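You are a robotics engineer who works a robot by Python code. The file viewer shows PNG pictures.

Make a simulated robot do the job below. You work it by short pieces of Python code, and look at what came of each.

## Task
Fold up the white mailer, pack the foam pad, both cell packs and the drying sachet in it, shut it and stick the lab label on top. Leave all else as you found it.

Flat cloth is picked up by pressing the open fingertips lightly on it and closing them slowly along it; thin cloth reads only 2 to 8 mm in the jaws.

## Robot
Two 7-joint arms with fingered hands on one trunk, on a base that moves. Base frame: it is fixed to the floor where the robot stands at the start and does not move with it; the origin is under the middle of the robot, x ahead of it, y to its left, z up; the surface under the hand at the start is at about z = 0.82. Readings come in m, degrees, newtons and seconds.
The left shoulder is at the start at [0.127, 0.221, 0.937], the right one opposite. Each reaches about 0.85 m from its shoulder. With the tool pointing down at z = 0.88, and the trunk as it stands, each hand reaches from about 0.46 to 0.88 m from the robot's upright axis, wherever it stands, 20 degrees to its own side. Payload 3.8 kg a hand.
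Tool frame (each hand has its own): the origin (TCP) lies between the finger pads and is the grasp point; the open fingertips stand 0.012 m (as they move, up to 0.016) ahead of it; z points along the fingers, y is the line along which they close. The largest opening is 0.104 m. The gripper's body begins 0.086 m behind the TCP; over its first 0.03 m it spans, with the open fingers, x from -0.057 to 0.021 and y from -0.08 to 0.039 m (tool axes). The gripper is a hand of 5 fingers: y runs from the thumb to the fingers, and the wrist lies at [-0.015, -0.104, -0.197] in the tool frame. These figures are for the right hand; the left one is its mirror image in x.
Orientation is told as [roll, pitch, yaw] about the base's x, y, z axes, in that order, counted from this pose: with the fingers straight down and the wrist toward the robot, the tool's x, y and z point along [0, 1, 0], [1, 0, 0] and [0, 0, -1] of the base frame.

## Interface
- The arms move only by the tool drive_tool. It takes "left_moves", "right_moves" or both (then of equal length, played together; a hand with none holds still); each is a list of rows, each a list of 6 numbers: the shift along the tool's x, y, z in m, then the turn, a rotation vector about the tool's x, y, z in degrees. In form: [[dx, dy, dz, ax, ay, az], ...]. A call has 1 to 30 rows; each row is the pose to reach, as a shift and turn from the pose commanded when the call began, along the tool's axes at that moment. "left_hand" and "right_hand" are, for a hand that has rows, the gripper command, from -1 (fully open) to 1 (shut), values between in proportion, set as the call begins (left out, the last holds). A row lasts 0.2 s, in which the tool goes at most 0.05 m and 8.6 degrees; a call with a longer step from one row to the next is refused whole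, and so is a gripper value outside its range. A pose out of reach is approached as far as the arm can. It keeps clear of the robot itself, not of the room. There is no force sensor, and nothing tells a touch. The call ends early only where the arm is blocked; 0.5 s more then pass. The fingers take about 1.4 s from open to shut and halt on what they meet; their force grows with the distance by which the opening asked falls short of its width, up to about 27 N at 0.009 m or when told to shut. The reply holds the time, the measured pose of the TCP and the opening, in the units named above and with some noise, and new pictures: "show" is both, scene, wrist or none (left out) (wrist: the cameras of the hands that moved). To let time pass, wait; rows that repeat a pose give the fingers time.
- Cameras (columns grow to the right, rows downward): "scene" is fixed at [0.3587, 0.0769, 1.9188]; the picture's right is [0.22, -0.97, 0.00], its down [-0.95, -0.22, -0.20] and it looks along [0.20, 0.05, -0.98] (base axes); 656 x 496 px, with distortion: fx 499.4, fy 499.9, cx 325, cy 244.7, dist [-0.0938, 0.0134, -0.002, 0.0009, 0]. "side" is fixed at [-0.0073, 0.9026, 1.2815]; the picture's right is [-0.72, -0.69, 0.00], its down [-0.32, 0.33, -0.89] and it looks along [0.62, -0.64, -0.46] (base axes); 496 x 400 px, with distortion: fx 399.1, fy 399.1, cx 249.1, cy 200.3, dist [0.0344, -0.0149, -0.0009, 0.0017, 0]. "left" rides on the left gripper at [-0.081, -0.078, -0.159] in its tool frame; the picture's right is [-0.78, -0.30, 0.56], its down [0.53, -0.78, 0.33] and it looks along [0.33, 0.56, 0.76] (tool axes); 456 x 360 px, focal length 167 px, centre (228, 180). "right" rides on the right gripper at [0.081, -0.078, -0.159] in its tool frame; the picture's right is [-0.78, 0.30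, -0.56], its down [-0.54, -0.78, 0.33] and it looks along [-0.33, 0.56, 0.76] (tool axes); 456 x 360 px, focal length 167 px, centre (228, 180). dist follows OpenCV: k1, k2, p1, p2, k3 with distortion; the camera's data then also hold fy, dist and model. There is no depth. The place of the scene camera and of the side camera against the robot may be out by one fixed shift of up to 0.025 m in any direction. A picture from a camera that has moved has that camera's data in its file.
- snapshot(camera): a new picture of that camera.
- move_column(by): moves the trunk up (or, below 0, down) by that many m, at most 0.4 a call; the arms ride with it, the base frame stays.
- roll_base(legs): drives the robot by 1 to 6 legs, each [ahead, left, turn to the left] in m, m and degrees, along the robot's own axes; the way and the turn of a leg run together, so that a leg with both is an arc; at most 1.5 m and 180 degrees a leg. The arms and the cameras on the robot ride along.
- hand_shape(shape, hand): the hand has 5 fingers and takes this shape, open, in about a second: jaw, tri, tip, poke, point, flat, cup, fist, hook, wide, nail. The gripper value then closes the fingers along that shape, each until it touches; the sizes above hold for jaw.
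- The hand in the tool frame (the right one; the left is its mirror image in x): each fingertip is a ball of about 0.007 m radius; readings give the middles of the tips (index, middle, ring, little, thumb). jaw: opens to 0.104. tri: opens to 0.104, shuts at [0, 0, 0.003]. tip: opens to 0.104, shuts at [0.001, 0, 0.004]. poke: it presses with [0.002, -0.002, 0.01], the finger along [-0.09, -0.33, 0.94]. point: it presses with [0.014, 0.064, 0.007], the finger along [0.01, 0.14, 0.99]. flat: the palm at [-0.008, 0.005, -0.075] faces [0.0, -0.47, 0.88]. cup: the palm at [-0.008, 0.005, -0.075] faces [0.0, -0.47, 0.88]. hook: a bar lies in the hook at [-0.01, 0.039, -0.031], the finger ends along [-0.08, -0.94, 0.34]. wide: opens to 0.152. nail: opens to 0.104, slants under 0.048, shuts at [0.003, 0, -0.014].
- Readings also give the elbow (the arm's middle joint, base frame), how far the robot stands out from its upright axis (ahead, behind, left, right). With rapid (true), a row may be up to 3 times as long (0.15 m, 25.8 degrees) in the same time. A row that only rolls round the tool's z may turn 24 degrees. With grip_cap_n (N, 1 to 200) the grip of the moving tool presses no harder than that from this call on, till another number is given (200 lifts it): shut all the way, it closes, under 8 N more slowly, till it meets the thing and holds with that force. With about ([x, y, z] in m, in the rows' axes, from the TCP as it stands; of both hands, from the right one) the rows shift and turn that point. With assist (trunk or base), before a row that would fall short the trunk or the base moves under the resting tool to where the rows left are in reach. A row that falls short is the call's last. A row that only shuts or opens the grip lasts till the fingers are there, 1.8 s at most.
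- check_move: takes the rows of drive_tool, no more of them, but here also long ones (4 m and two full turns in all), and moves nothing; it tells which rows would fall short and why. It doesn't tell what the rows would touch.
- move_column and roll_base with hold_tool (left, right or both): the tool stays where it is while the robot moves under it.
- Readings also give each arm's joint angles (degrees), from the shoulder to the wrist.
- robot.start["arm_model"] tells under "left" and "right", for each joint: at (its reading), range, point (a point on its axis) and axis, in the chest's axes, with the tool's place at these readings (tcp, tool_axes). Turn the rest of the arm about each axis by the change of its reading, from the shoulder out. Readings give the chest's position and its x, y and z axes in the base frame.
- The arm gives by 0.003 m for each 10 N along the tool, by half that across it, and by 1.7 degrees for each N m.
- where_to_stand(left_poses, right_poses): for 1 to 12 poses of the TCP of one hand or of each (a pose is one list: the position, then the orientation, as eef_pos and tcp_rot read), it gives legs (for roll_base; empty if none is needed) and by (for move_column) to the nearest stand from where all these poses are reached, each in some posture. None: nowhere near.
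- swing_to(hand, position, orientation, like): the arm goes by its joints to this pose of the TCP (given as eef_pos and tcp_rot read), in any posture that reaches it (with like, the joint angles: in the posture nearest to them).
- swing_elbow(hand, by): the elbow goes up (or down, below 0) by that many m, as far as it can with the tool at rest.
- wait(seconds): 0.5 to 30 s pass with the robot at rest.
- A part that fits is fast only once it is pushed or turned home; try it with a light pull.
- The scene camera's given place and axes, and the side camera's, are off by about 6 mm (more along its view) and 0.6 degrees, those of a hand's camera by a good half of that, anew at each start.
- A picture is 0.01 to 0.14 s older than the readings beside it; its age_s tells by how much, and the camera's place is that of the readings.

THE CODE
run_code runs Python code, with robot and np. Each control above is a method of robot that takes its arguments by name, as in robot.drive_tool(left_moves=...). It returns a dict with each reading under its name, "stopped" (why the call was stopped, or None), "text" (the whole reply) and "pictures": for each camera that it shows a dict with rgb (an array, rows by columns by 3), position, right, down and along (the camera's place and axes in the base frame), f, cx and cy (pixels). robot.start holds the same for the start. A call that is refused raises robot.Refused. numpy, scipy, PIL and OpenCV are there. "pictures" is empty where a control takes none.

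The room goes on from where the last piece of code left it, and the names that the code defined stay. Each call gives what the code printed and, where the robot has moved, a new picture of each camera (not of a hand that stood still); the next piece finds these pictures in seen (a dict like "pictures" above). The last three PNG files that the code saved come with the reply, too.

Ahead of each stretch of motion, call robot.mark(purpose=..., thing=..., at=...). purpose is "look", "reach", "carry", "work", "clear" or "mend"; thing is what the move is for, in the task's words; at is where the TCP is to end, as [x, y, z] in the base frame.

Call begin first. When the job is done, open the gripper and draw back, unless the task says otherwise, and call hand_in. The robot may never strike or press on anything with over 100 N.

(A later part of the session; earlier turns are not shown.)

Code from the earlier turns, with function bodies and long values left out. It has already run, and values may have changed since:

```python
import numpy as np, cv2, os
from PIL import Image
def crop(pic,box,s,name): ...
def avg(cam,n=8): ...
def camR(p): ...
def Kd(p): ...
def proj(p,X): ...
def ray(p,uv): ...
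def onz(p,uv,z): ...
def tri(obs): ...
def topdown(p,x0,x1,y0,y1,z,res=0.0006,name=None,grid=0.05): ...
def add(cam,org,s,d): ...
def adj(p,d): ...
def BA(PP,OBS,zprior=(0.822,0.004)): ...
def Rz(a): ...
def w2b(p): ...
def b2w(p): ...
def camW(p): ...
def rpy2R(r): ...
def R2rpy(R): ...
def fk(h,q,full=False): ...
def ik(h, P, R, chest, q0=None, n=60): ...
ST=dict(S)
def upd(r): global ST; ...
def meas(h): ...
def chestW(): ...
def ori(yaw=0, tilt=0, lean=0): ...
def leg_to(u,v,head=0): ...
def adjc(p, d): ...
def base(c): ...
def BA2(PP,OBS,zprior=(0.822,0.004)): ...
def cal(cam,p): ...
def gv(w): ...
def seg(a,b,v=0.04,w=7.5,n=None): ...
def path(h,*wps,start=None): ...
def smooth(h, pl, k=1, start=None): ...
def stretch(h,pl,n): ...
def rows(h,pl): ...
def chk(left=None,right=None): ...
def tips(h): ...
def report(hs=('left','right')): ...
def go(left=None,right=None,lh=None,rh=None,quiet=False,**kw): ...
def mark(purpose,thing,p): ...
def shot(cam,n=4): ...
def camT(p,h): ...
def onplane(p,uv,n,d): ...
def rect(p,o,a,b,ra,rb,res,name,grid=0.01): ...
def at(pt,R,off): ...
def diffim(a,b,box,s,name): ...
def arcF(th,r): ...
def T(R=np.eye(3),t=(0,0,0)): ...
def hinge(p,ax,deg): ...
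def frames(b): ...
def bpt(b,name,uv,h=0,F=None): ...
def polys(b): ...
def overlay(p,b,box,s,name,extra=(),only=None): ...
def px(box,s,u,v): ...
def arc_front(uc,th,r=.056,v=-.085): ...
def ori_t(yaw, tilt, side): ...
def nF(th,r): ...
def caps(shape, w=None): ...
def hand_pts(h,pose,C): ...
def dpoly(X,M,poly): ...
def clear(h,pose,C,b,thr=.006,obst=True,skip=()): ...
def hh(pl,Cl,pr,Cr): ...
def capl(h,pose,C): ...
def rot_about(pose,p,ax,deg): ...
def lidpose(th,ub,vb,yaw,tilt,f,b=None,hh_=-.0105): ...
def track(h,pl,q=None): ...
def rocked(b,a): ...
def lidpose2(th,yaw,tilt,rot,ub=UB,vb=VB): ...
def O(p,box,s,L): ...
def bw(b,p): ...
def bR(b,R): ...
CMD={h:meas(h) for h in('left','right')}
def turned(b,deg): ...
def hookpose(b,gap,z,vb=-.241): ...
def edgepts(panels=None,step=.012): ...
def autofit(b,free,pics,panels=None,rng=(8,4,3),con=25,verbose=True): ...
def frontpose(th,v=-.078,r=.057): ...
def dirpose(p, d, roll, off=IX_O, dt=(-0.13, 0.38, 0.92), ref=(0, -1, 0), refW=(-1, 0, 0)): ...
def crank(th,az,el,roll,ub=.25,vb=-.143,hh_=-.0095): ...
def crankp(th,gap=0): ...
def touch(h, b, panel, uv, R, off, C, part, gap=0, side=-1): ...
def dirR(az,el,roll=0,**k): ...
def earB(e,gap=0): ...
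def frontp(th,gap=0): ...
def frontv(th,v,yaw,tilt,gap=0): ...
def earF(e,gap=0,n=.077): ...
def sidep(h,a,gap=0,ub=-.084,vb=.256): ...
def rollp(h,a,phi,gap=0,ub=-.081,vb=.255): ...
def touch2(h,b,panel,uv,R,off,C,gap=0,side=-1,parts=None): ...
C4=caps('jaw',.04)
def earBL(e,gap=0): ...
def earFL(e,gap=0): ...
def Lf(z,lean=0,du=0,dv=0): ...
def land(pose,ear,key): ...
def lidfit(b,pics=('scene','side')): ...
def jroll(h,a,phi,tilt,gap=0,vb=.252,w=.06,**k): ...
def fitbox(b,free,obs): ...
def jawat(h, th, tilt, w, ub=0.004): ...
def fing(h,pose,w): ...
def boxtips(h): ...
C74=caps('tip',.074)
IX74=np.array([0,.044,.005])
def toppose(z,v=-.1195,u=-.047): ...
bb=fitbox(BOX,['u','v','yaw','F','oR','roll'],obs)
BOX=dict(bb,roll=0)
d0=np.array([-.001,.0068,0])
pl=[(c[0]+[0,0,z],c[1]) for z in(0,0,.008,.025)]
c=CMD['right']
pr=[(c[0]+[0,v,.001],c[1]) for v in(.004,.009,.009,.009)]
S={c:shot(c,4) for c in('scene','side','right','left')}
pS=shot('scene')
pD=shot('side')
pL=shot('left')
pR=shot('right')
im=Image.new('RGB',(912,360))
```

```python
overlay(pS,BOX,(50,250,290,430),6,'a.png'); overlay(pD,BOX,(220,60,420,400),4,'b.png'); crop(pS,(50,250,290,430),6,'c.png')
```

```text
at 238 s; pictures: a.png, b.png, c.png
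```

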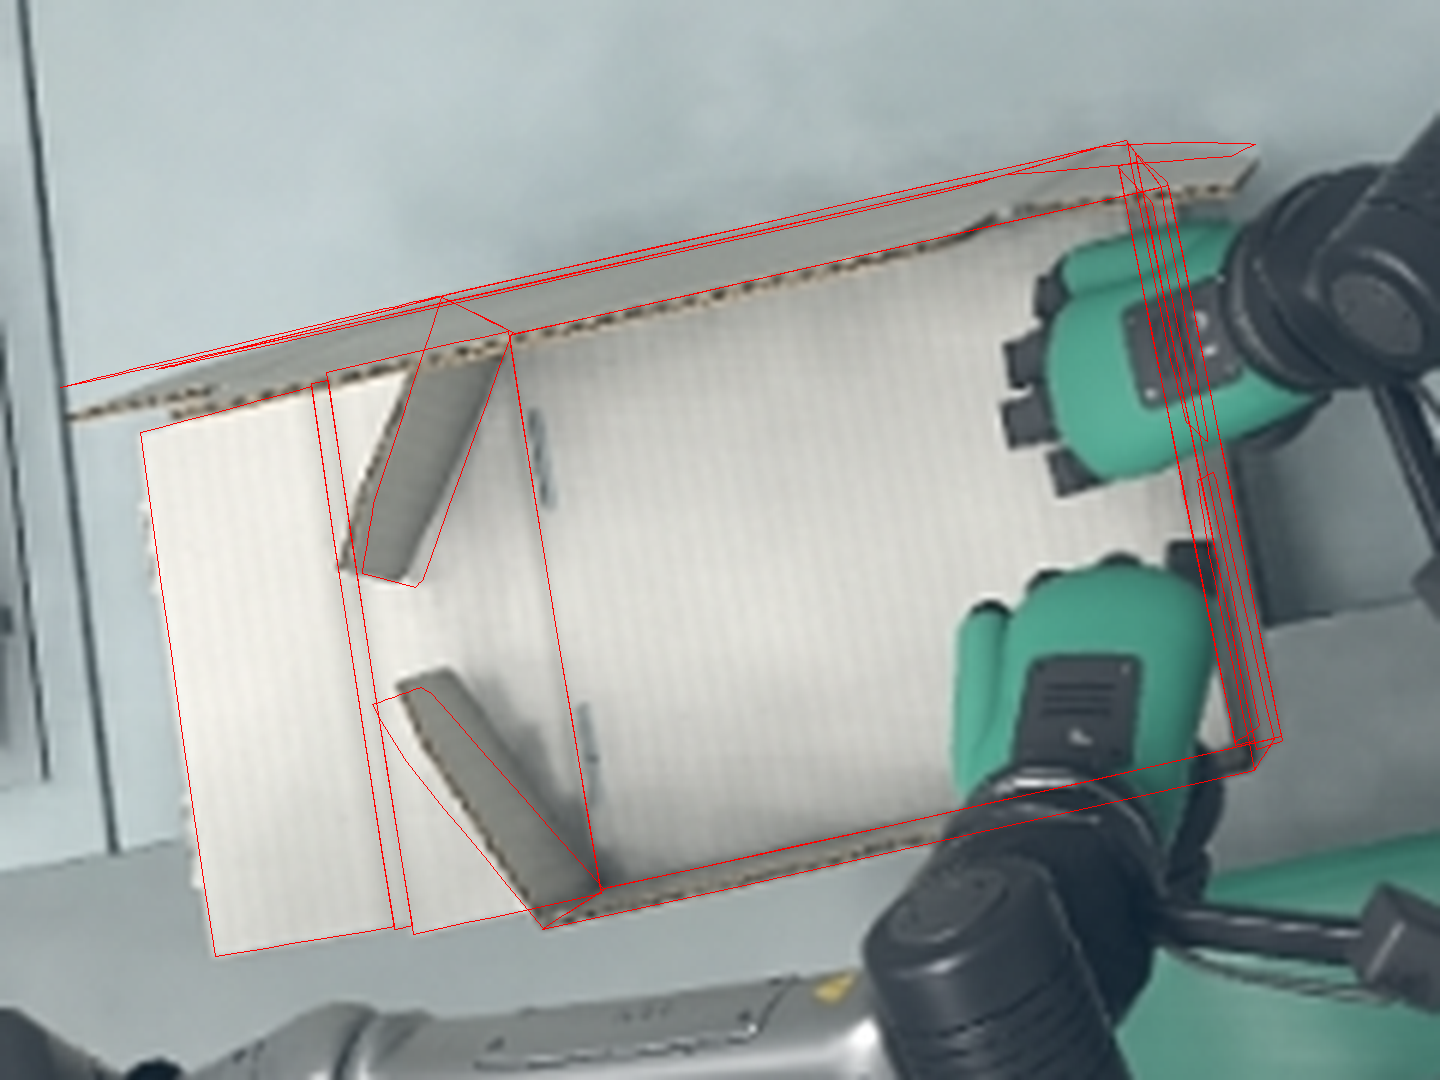

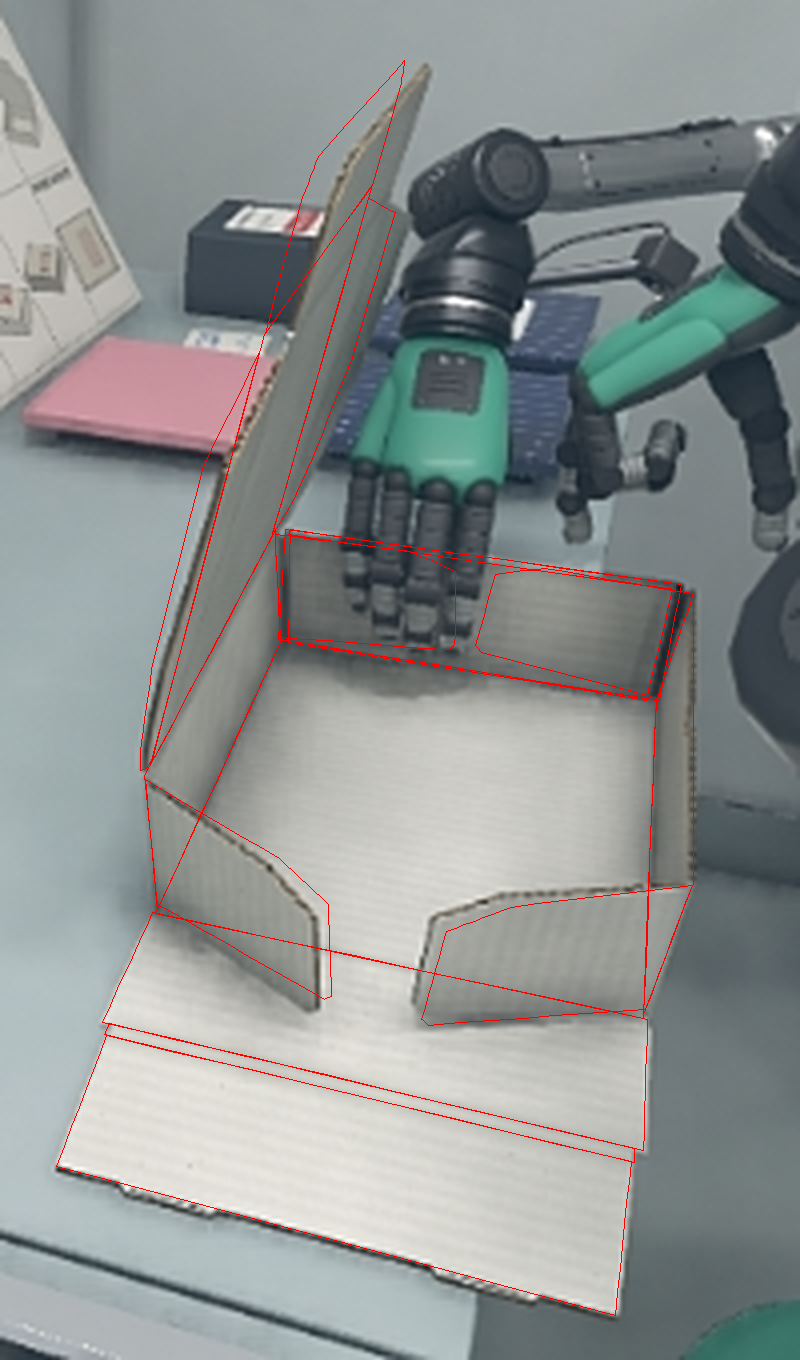

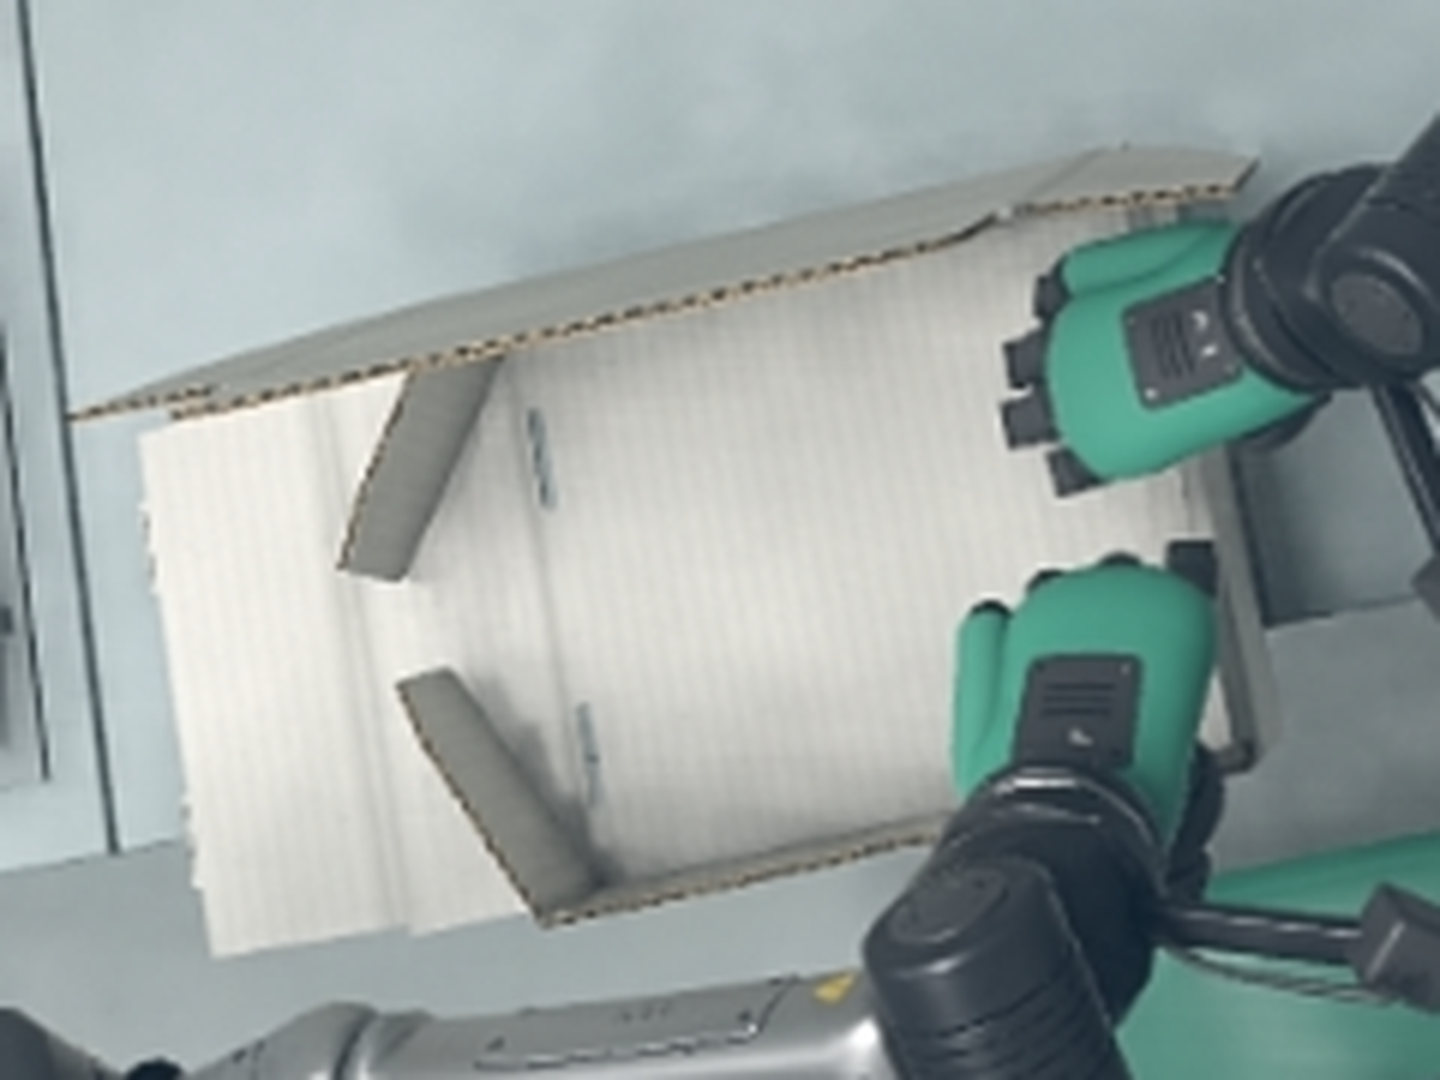

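```python
bs=(50,250,290,430); bd=(220,60,420,400)
obs=O(pS,bs,6,[('dL',(.3426,.1748),(70,417)),('dR',(.3426,-.1748),(1240,190)),('eBL',(.1527,.2197),(342,570)),('eBL',(.108,.2197),(400,581)),('eFL',(-.1527,.2197),(400,686)),('eFL',(-.108,.2197),(445,668)),('F',(-.17,.1225),(545,922)),('iL',(.096,.2685),(141,434)),('iL',(-.096,.2685),(215,956))])
obs+=O(pD,bd,4,[('tuck',(.432,-.097),(425,66)),('tuck',(.432,.097),(350,158)),('eBL',(.1527,.2197),(317,918)),('eBL',(.108,.2197),(319,1010)),('eFL',(-.1527,.2197),(432,917)),('eFL',(-.108,.2197),(413,1000)),('F',(-.17,.1225),(690,885)),('B',(.171,.1225),(147,778)),('iL',(.096,.2685),(57,1167)),('iL',(-.096,.2685),(617,1314))])
b=fitbox(BOX,['u','v','yaw','F','B','lid','eFL','eBL','dR','dL'],obs)
overlay(pS,b,bs,6,'a.png'); overlay(pD,b,bd,4,'b.png')
F=frames(b); Bi=np.linalg.inv(F['base'])
for k,uv in [('dL',(.2585,.1748)),('dL',(.203,.151)),('lid',(.37,.1138)),('tuck',(.432,.097)),('eFL',(-.108,.2197)),('eBL',(.108,.2197)),('eFL',(-.1527,.2197)),('eBL',(.1527,.2197))]:
    print(k,uv,(Bi@np.r_[bpt(b,k,uv,0,F),1])[:3].round(4))
```

```text
{'u': -0.1327, 'v': 0.0223, 'yaw': 1.4687, 'F': 84.5598, 'B': 85.6329, 'lid': 17.7708, 'eFL': 66.019, 'eBL': 57.0464, 'dR': 11.7671, 'dL': 1.4942} res [-0.3  0.1 -0.5  0.   0.4 -0.  -0.3  0.1 -0.4 -0.6  0.2  0.1 -0.3  0.5
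  0.1 -0.1  0.4  0.2  0.4 -0.1 -0.7  1.4  0.   0.1 -0.1 -0.   0.5 -0.5
 -0.1  0.6 -0.1 -1.   0.4 -0.5  0.2 -0.2 -0.2  0.1]
dL (0.2585, 0.1748) [0.085  0.1748 0.154 ]
dL (0.203, 0.151) [0.0984 0.151  0.1002]
lid (0.37, 0.1138) [0.0607 0.1138 0.2629]
tuck (0.432, 0.097) [0.0463 0.097  0.3232]
eFL (-0.108, 0.2197) [-0.0137  0.162   0.0149]
eBL (0.108, 0.2197) [0.0207 0.1754 0.0127]
eFL (-0.1527, 0.2197) [-0.0179  0.162   0.0594]
eBL (0.1527, 0.2197) [0.0241 0.1754 0.0573]
at 238 s; pictures: a.png, b.png
```

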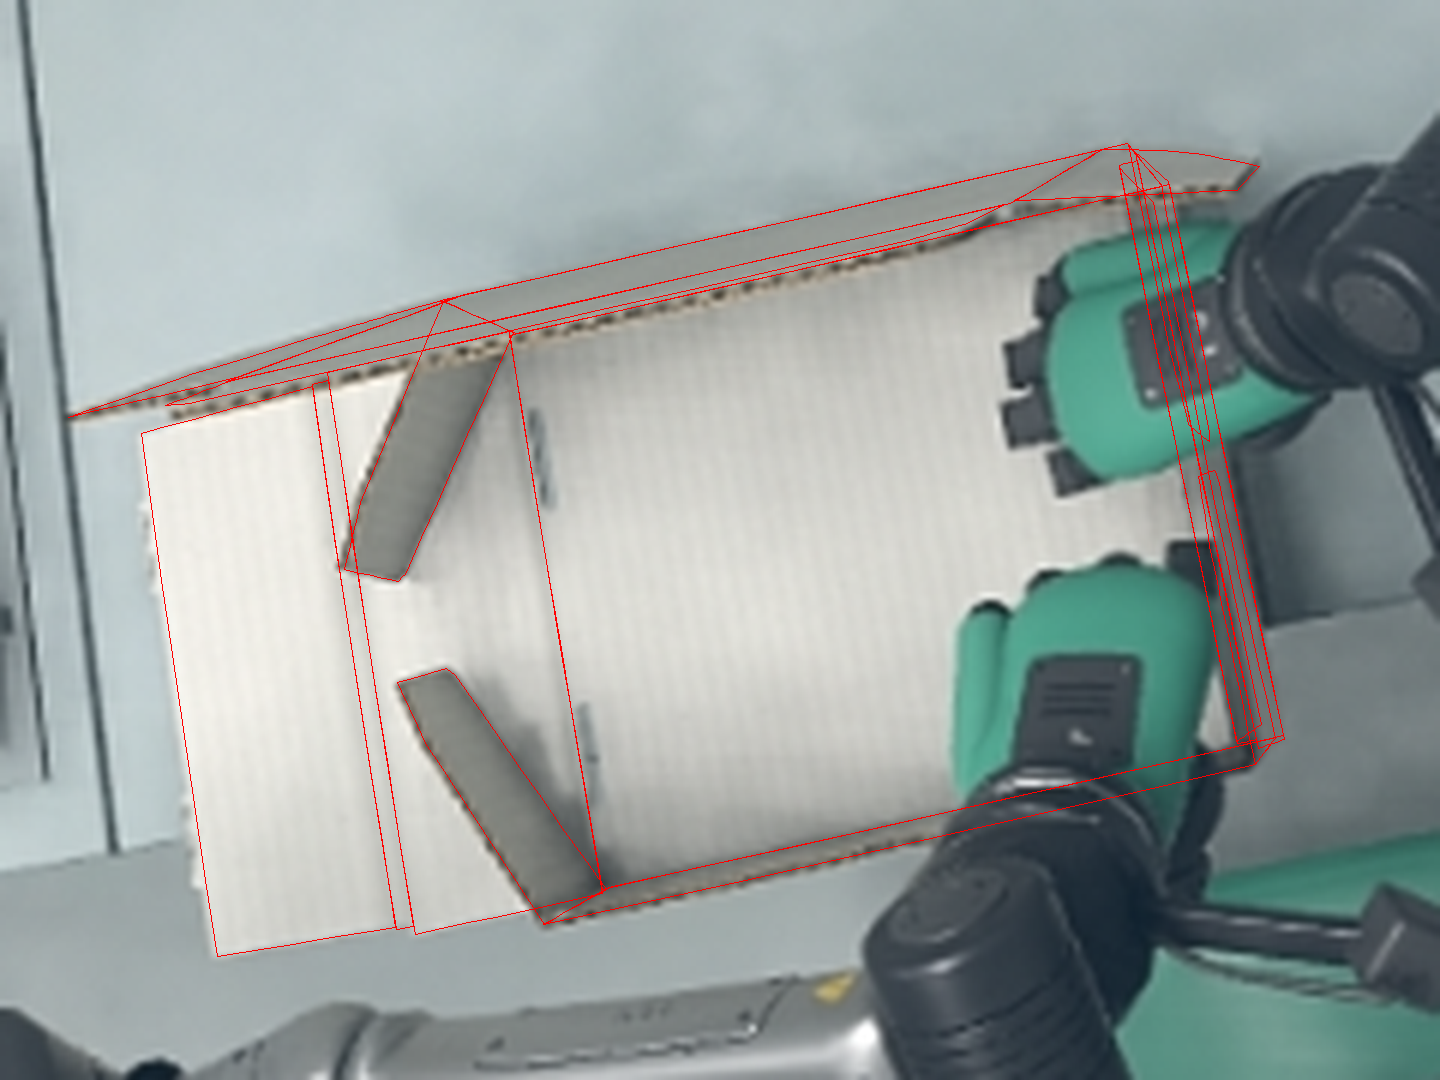

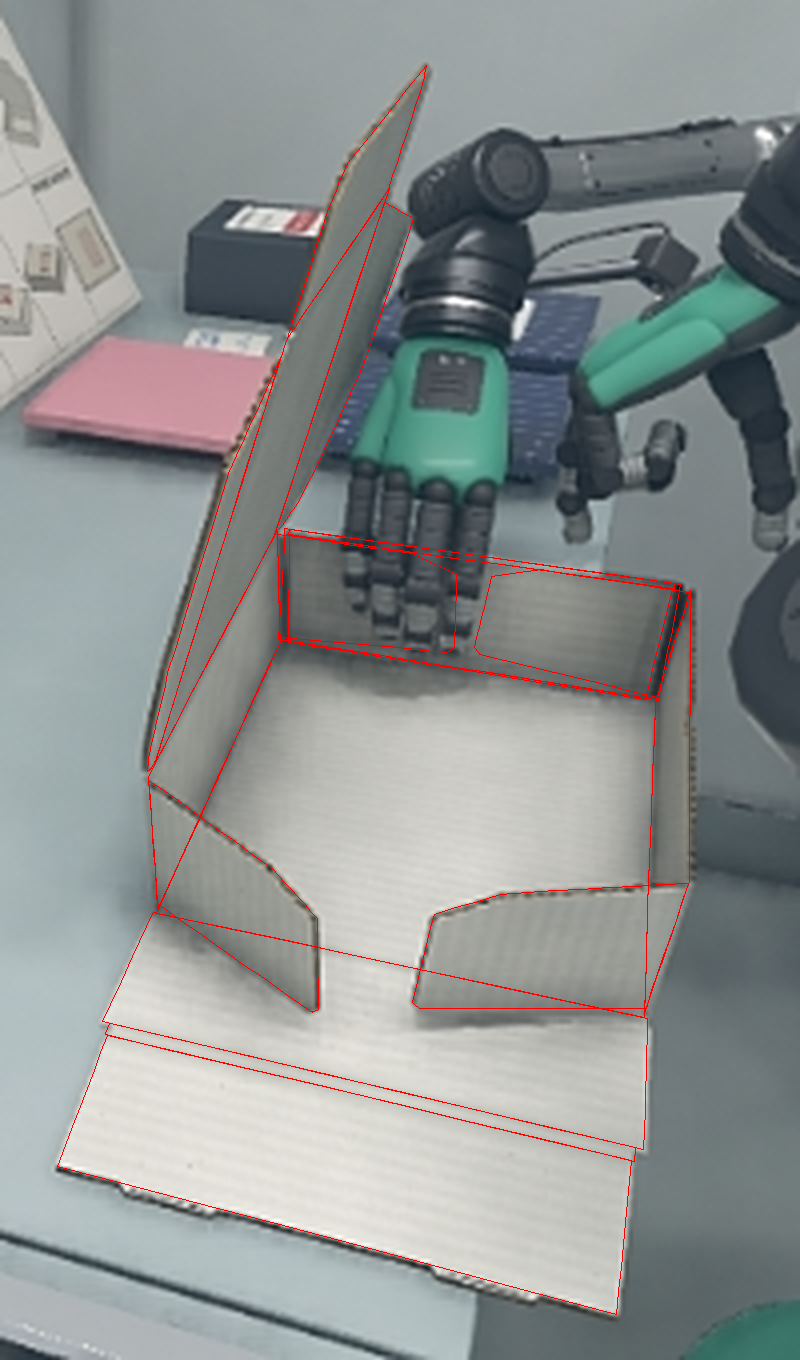

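```python
BOX=b
def lidp(ang,gap=0,lev=.115,vb=.01):
    bb=dict(BOX,lid=ang); F=frames(bb)
    R=bR(BOX,ori(-12,27))
    return at(bpt(bb,'lid',(.171+lev,vb),.0085+gap,F),R,IX74),bb
p0,_=lidp(17.8,.02); push=[lidp(a)[0] for a in (17,9,1,-7,-14,-20,-25)]
print(p0[0],push[0][0],push[-1][0])
pl=smooth('left',path('left',((-.205,-.03,.958),ori(-12,3),.03,6),(p0[0],p0[1],.03,6)),1)
print(len(pl)); chk(pl+push)
for p in pl: print(p[0].round(3),clear('left',p,C74,BOX,.012),hh(p,C74,CMD['right'],C4))
for a in (17,1,-25):
    p,bb=lidp(a); print(a,clear('left',p,C74,bb,.01),hh(p,C74,CMD['right'],C4))
print(boxtips('right'))
```

```text
[-0.12137187  0.04119488  0.98051085] [-0.10038835  0.04173288  0.9856347 ] [-0.01798161  0.04384571  0.97966808]
8
left every row is in reach
left fingertips at the last pose, as now bent (base frame): [[0.444, 0.424, 0.997], [0.378, 0.416, 1.02], [0.366, 0.431, 1.027], [0.36, 0.441, 1.032], [0.366, 0.405, 0.957]]
[-0.215 -0.069  0.939] {} (17, 'index', 'palm')
[-0.21  -0.05   0.949] {} (23, 'index', 'palm')
[-0.202 -0.031  0.957] {} (33, 'index', 'palm')
[-0.188 -0.016  0.963] {} (44, 'index', 'palm')
[-0.172 -0.002  0.967] {} (58, 'index', 'palm')
[-0.155  0.013  0.972] {} (74, 'index', 'palm')
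[-0.138  0.027  0.976] {} (90, 'index', 'palm')
[-0.121  0.041  0.981] {} (105, 'index', 'palm')
17 {'index/lid': -1} (107, 'thumb', 'middle')
1 {'index/lid': 2} (107, 'thumb', 'middle')
-25 {'index/lid': 3} (105, 'thumb', 'little')
[[ 0.0051 -0.0948  0.0334]
 [ 0.0219 -0.0928  0.034 ]
 [ 0.0379 -0.0936  0.0378]
 [ 0.0538 -0.095   0.0499]
 [ 0.0134 -0.1547  0.0348]]
at 238 s; pictures: scene, side
```

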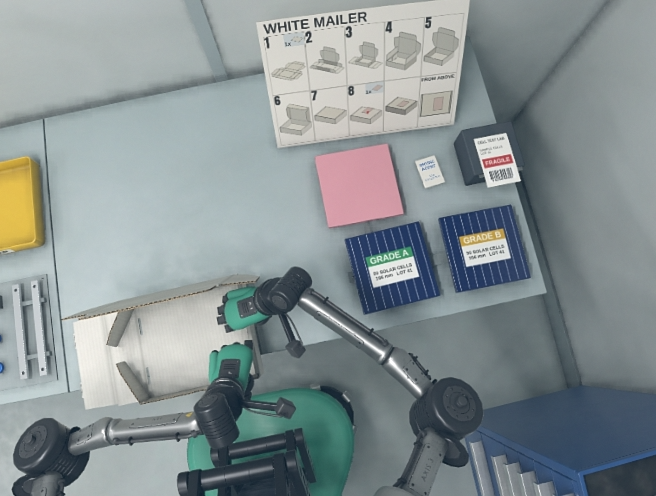

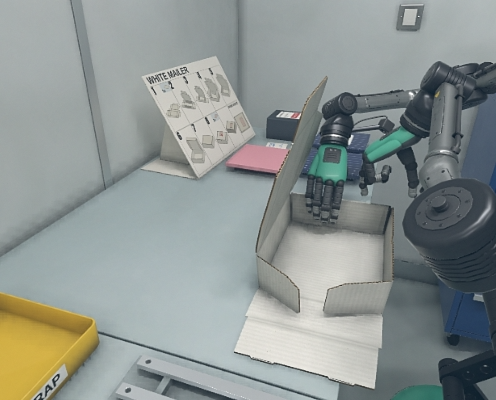

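```python
pr=(CMD['right'][0]+bR(BOX,np.eye(3))@[0,.003,0],CMD['right'][1])
mark('work','mailer lid',push[3][0])
go(pl+push[:4],stretch('right',[pr],3),rh=1,grip_cap_n=14)
pS=shot('scene'); pD=shot('side')
overlay(pS,dict(BOX,lid=-7),bs,5,'a.png'); overlay(pD,dict(BOX,lid=-7),(190,60,420,400),3.5,'b.png')
```

```text
t 240.8
left at [-0.0513  0.0432  0.99  ] off mm [1.3 0.2 0.3] deg [-0.2 -0.3 -0.3] w 0.075 q [57.0, 46.8, -76.0, 127.9, 1.6, -70.8, 75.6] elb [-0.33  0.4   1.11]
   tips tool [-0.0003, 0.0433, 0.0037] [-0.0005, -0.0452, 0.0028] W [[-0.0119, 0.0354, 1.0066], [-0.0896, 0.0499, 0.9668]]
right at [-0.1157 -0.101   0.8587] off mm [ 1.4 -0.4  0.2] deg [ 0.3  0.  -0.1] w 0.0027 q [44.6, 43.7, -56.5, 97.9, 86.6, -67.0, -55.6] elb [-0.35 -0.42  1.07]
   tips tool [0.0056, 0.0106, 0.0048] [0.0008, -0.0097, 0.0035] W [[-0.1219, -0.0907, 0.854], [-0.116, -0.1107, 0.8551]]
at 241 s; pictures: scene, right, left, side, a.png, b.png
```

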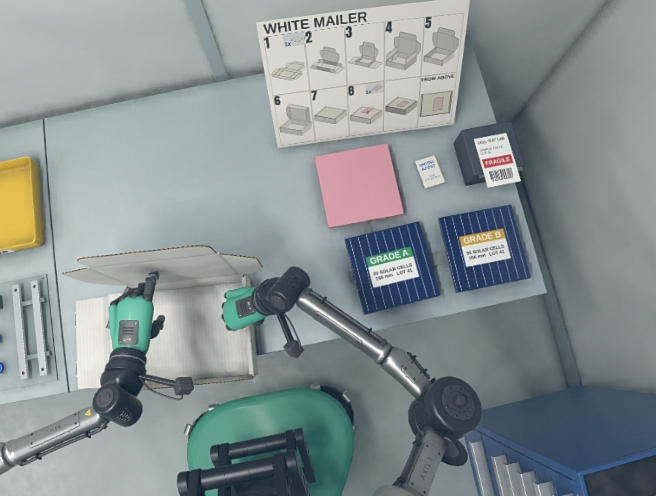

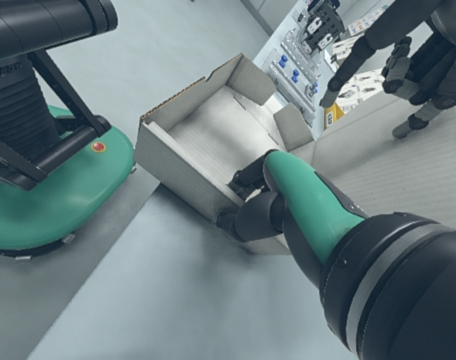

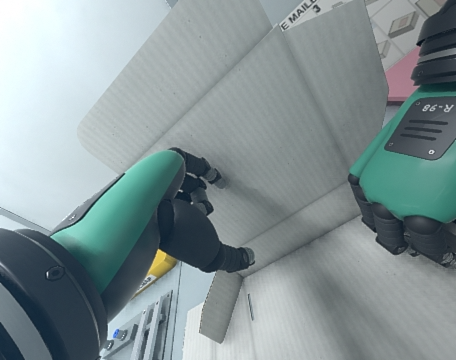

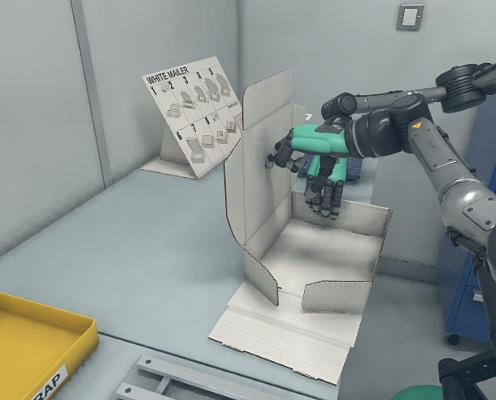

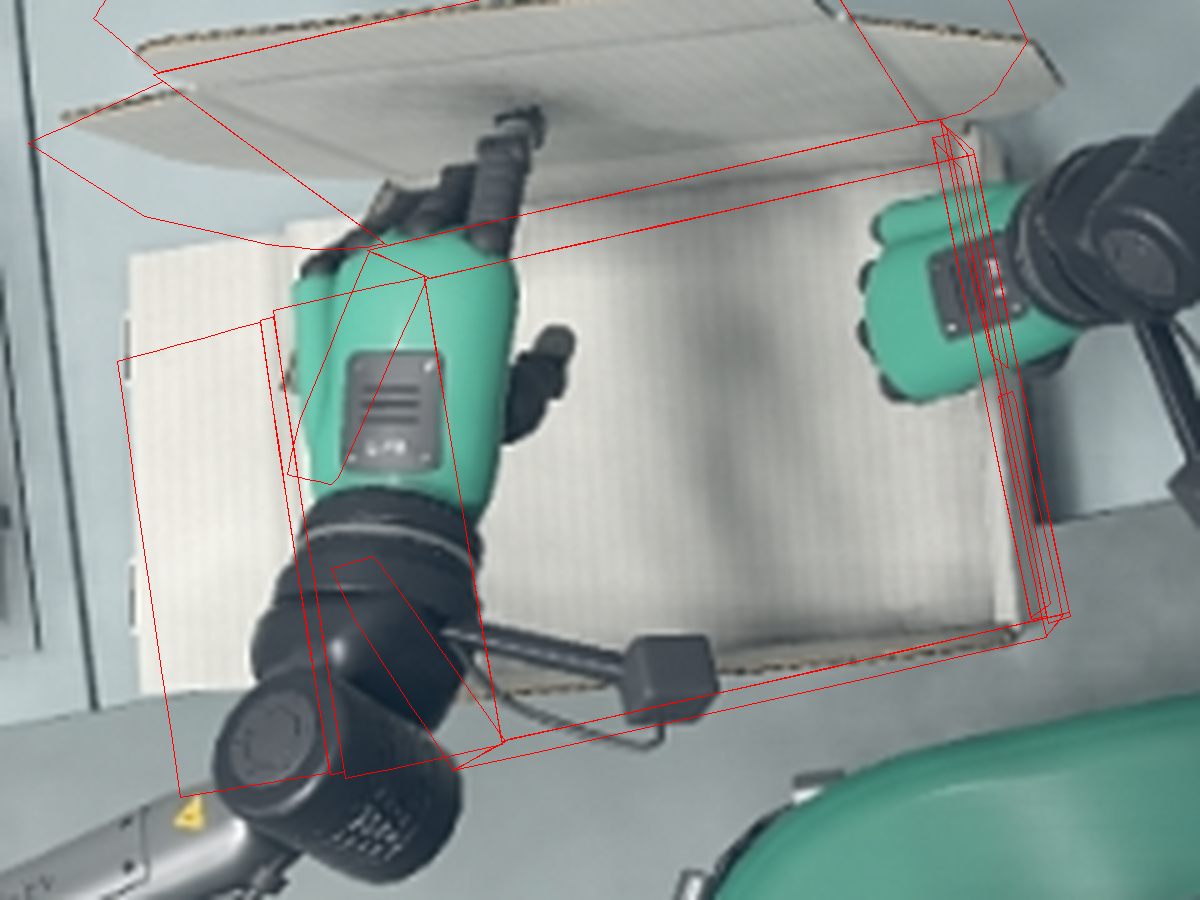

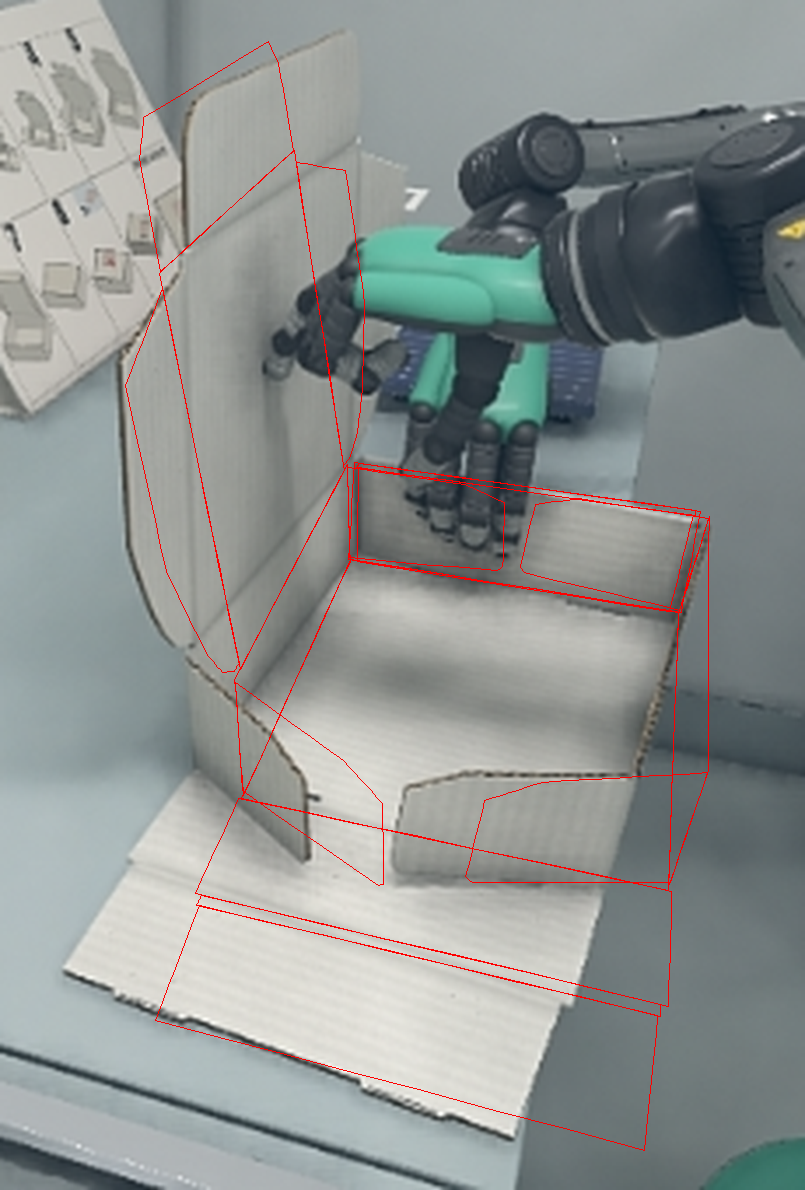

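```python
bs2=(50,230,290,410); bd2=(190,60,420,400)
obs=O(pS,bs,5,[('dL',(.3426,.1748),(62,118)),('dR',(.3426,-.1748),(1035,42)),('iL',(.096,.2685),(130,256)),('iL',(-.096,.2685),(141,693))])
obs+=O(pD,bd2,3.5,[('dL',(.3426,.1748),(122,358)),('eBL',(.1527,.2197),(304,778)),('eBL',(.108,.2197),(308,860)),('eFL',(-.1527,.2197),(405,787)),('F',(-.17,.1225),(638,773)),('B',(.171,.1225),(187,657)),('iL',(.096,.2685),(65,970)),('iL',(-.096,.2685),(516,1137)),('F',(-.17,-.1225),(708,525))])
b=fitbox(BOX,['u','v','yaw','F','B','lid','eFL','eBL'],obs)
overlay(pS,b,bs2,6,'a.png'); overlay(pD,b,bd2,4,'b.png'); crop(shot('right'),(100,30,340,270),5,'c.png')
print(np.array(ST['right_fingertips']))
```

```text
{'u': -0.119, 'v': 0.0228, 'yaw': -5.3728, 'F': 85.2301, 'B': 84.5292, 'lid': 3.6894, 'eFL': 66.4353, 'eBL': 56.5223} res [-0.3 -0.5  0.2 -0.1  0.5  0.1  0.5  0.4  0.2  1.7 -0.1  0.4  0.3 -0.1
  0.4 -0.1 -0.6  0.2 -0.  -1.   0.4  0.2 -0.6  0.1 -0.   0.7]
[[ 0.0056  0.0106  0.0048]
 [-0.0111  0.0084  0.0023]
 [-0.0279  0.0054  0.0001]
 [-0.042   0.0057 -0.0129]
 [ 0.0008 -0.0097  0.0035]]
at 241 s; pictures: a.png, b.png, c.png
```

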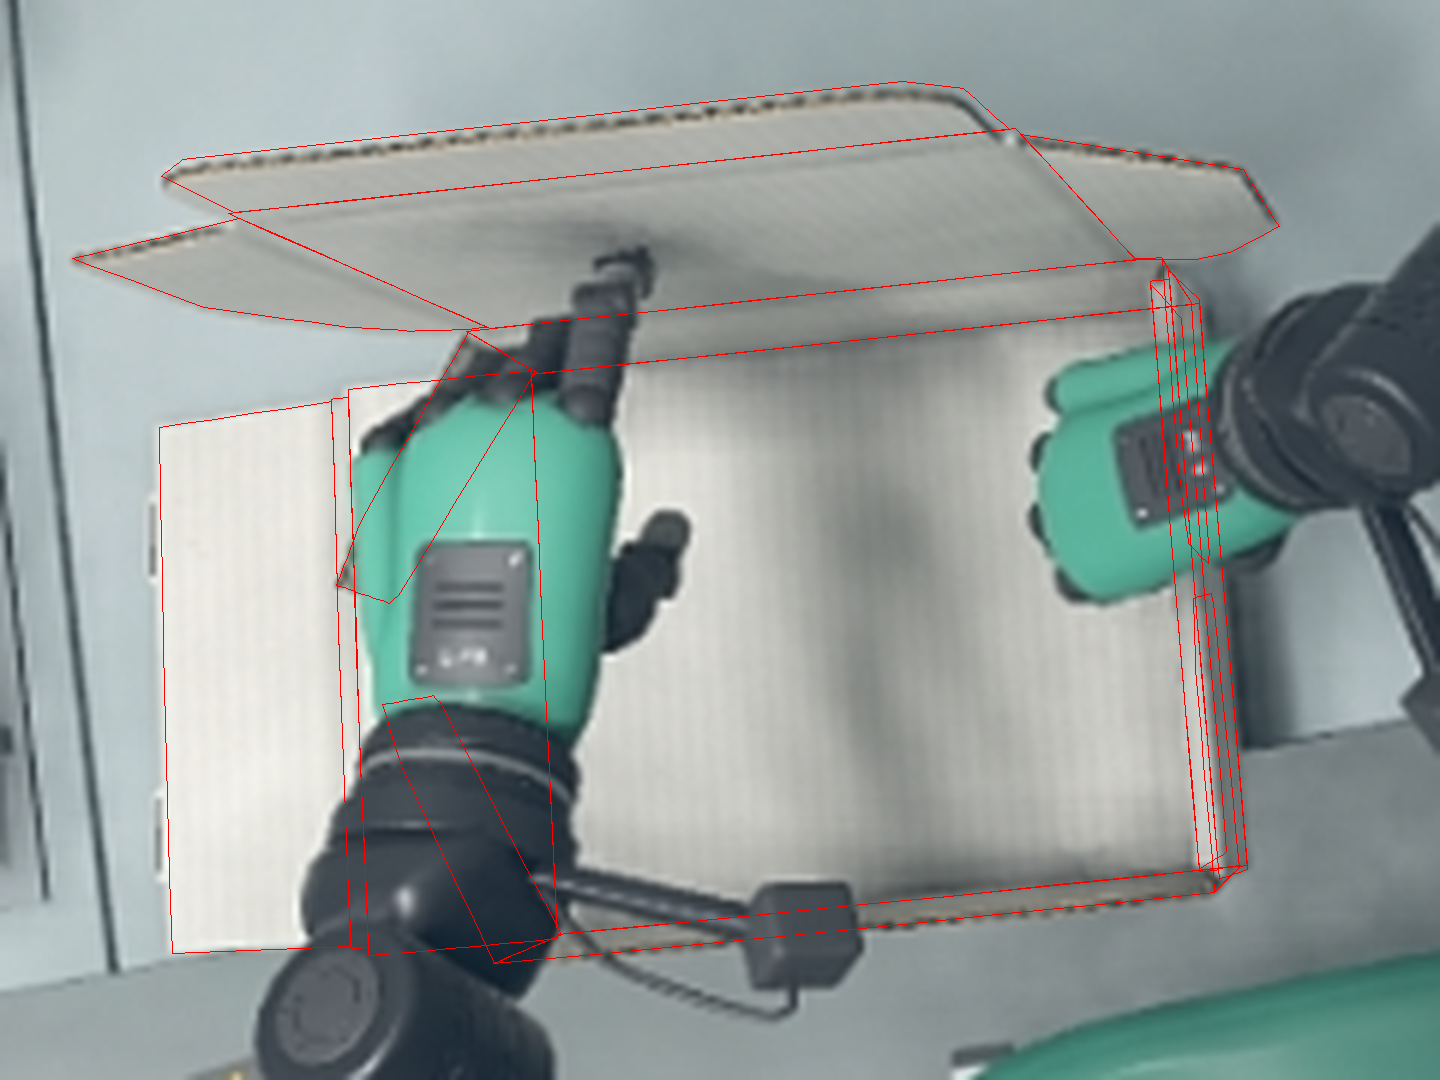

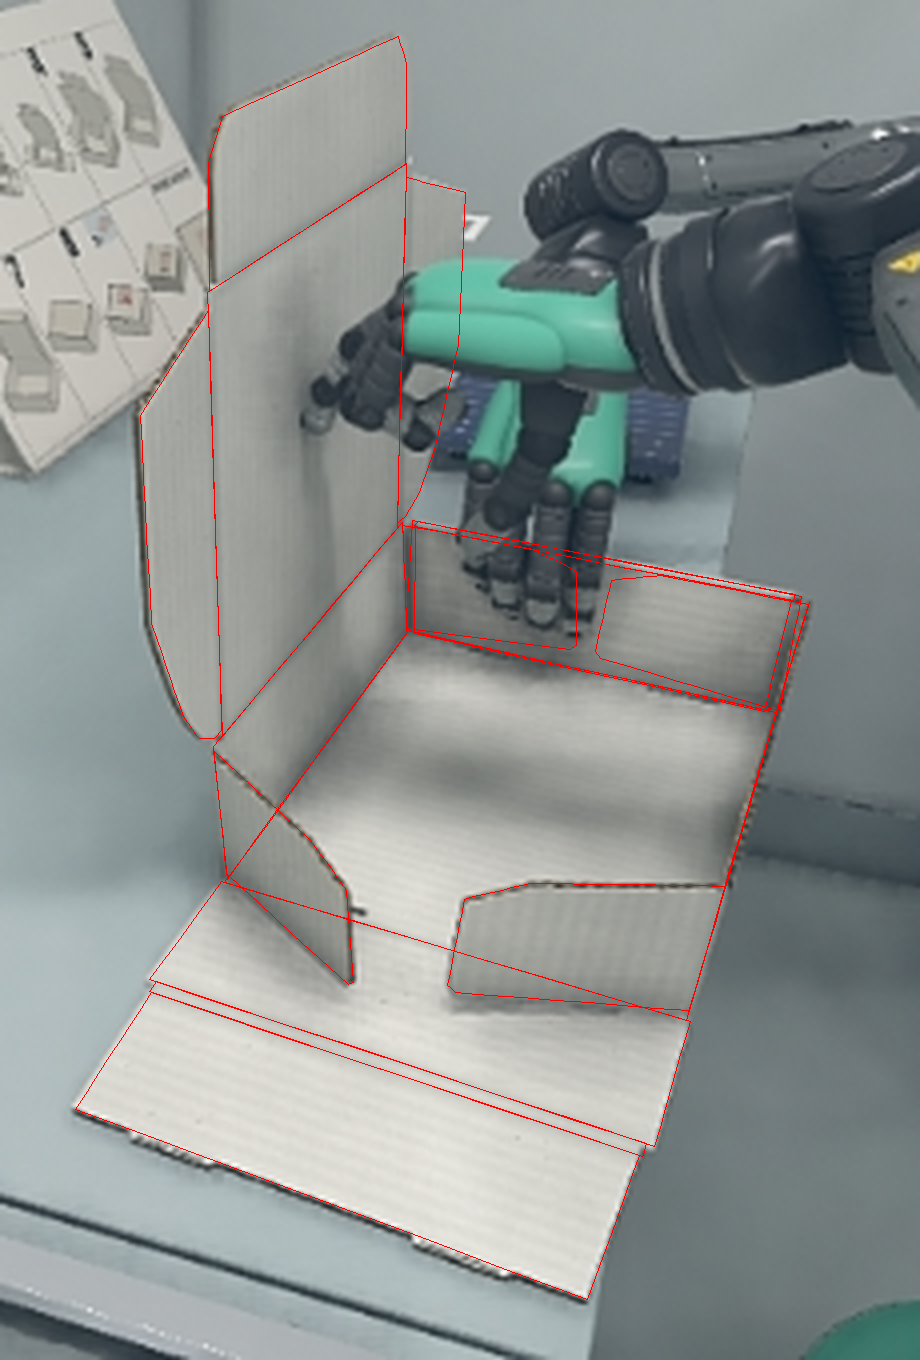

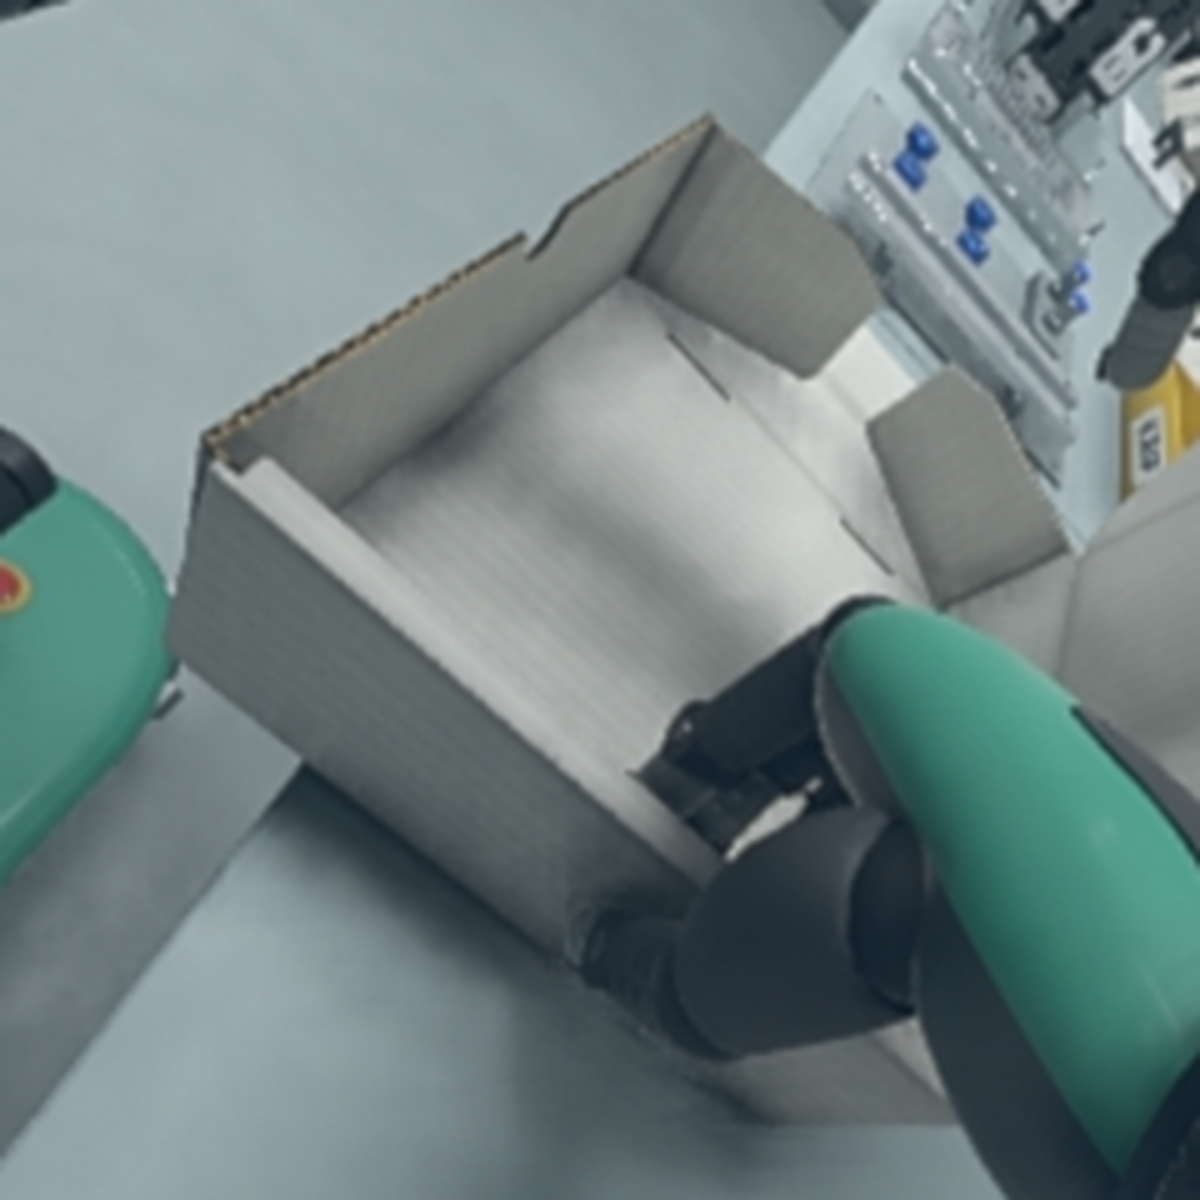

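```python
BOX=b
pr=(CMD['right'][0]+[0,0,-.0055],CMD['right'][1])
print(boxtips('left')[0])
vb=boxtips('left')[0][1]
R=CMD['left'][1]
def lidp(ang,gap=0,lev=.115,vb=.01):
    bb=dict(BOX,lid=ang); F=frames(bb)
    return at(bpt(bb,'lid',(.171+lev,vb),.0075+gap,F),R,IX74),bb
push=[lidp(a)[0] for a in (3,-3,-10,-17,-23,-27)]
back=[lidp(a)[0] for a in (-20,-5,12,26)]
print(CMD['left'][0],[p[0].round(3) for p in push+back])
mark('work','mailer lid',push[-1][0])
go([CMD['left']]+push,[pr],grip_cap_n=20)
pS1=shot('scene'); pD1=shot('side')
overlay(pD1,dict(BOX,lid=-27),(160,60,420,400),3.5,'b.png')
```

```text
[0.1055 0.0227 0.1851]
[-0.05262631  0.04295745  0.98969719] [array([-0.054,  0.03 ,  0.99 ]), array([-0.042,  0.029,  0.99 ]), array([-0.028,  0.028,  0.988]), array([-0.014,  0.027,  0.984]), array([-0.003,  0.026,  0.98 ]), array([0.004, 0.025, 0.976]), array([-0.009,  0.026,  0.982]), array([-0.038,  0.029,  0.99 ]), array([-0.072,  0.032,  0.989]), array([-0.098,  0.035,  0.98 ])]
t 242.7
left at [0.0037 0.026  0.9779] off mm [-0.3  1.   1.7] deg [-0.2 -0.4 -0.3] w 0.0741 q [58.3, 39.2, -74.7, 114.2, 2.9, -64.9, 72.8] elb [-0.31  0.38  1.1 ]
   tips tool [-0.0004, 0.0439, 0.0039] [-0.0005, -0.0452, 0.0028] W [[0.0436, 0.018, 0.9946], [-0.0346, 0.0327, 0.9546]]
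right at [-0.1165 -0.1005  0.8583] off mm [0.6 0.  5.3] deg [ 0.2 -0.2 -0.1] w 0.0025 q [44.4, 43.6, -56.5, 97.6, 86.6, -66.8, -56.0] elb [-0.35 -0.41  1.07]
   tips tool [0.0058, 0.0083, 0.0046] [0.0008, -0.0097, 0.0035] W [[-0.1227, -0.0925, 0.8537], [-0.1168, -0.1102, 0.8548]]
at 243 s; pictures: scene, left, side, b.png
```

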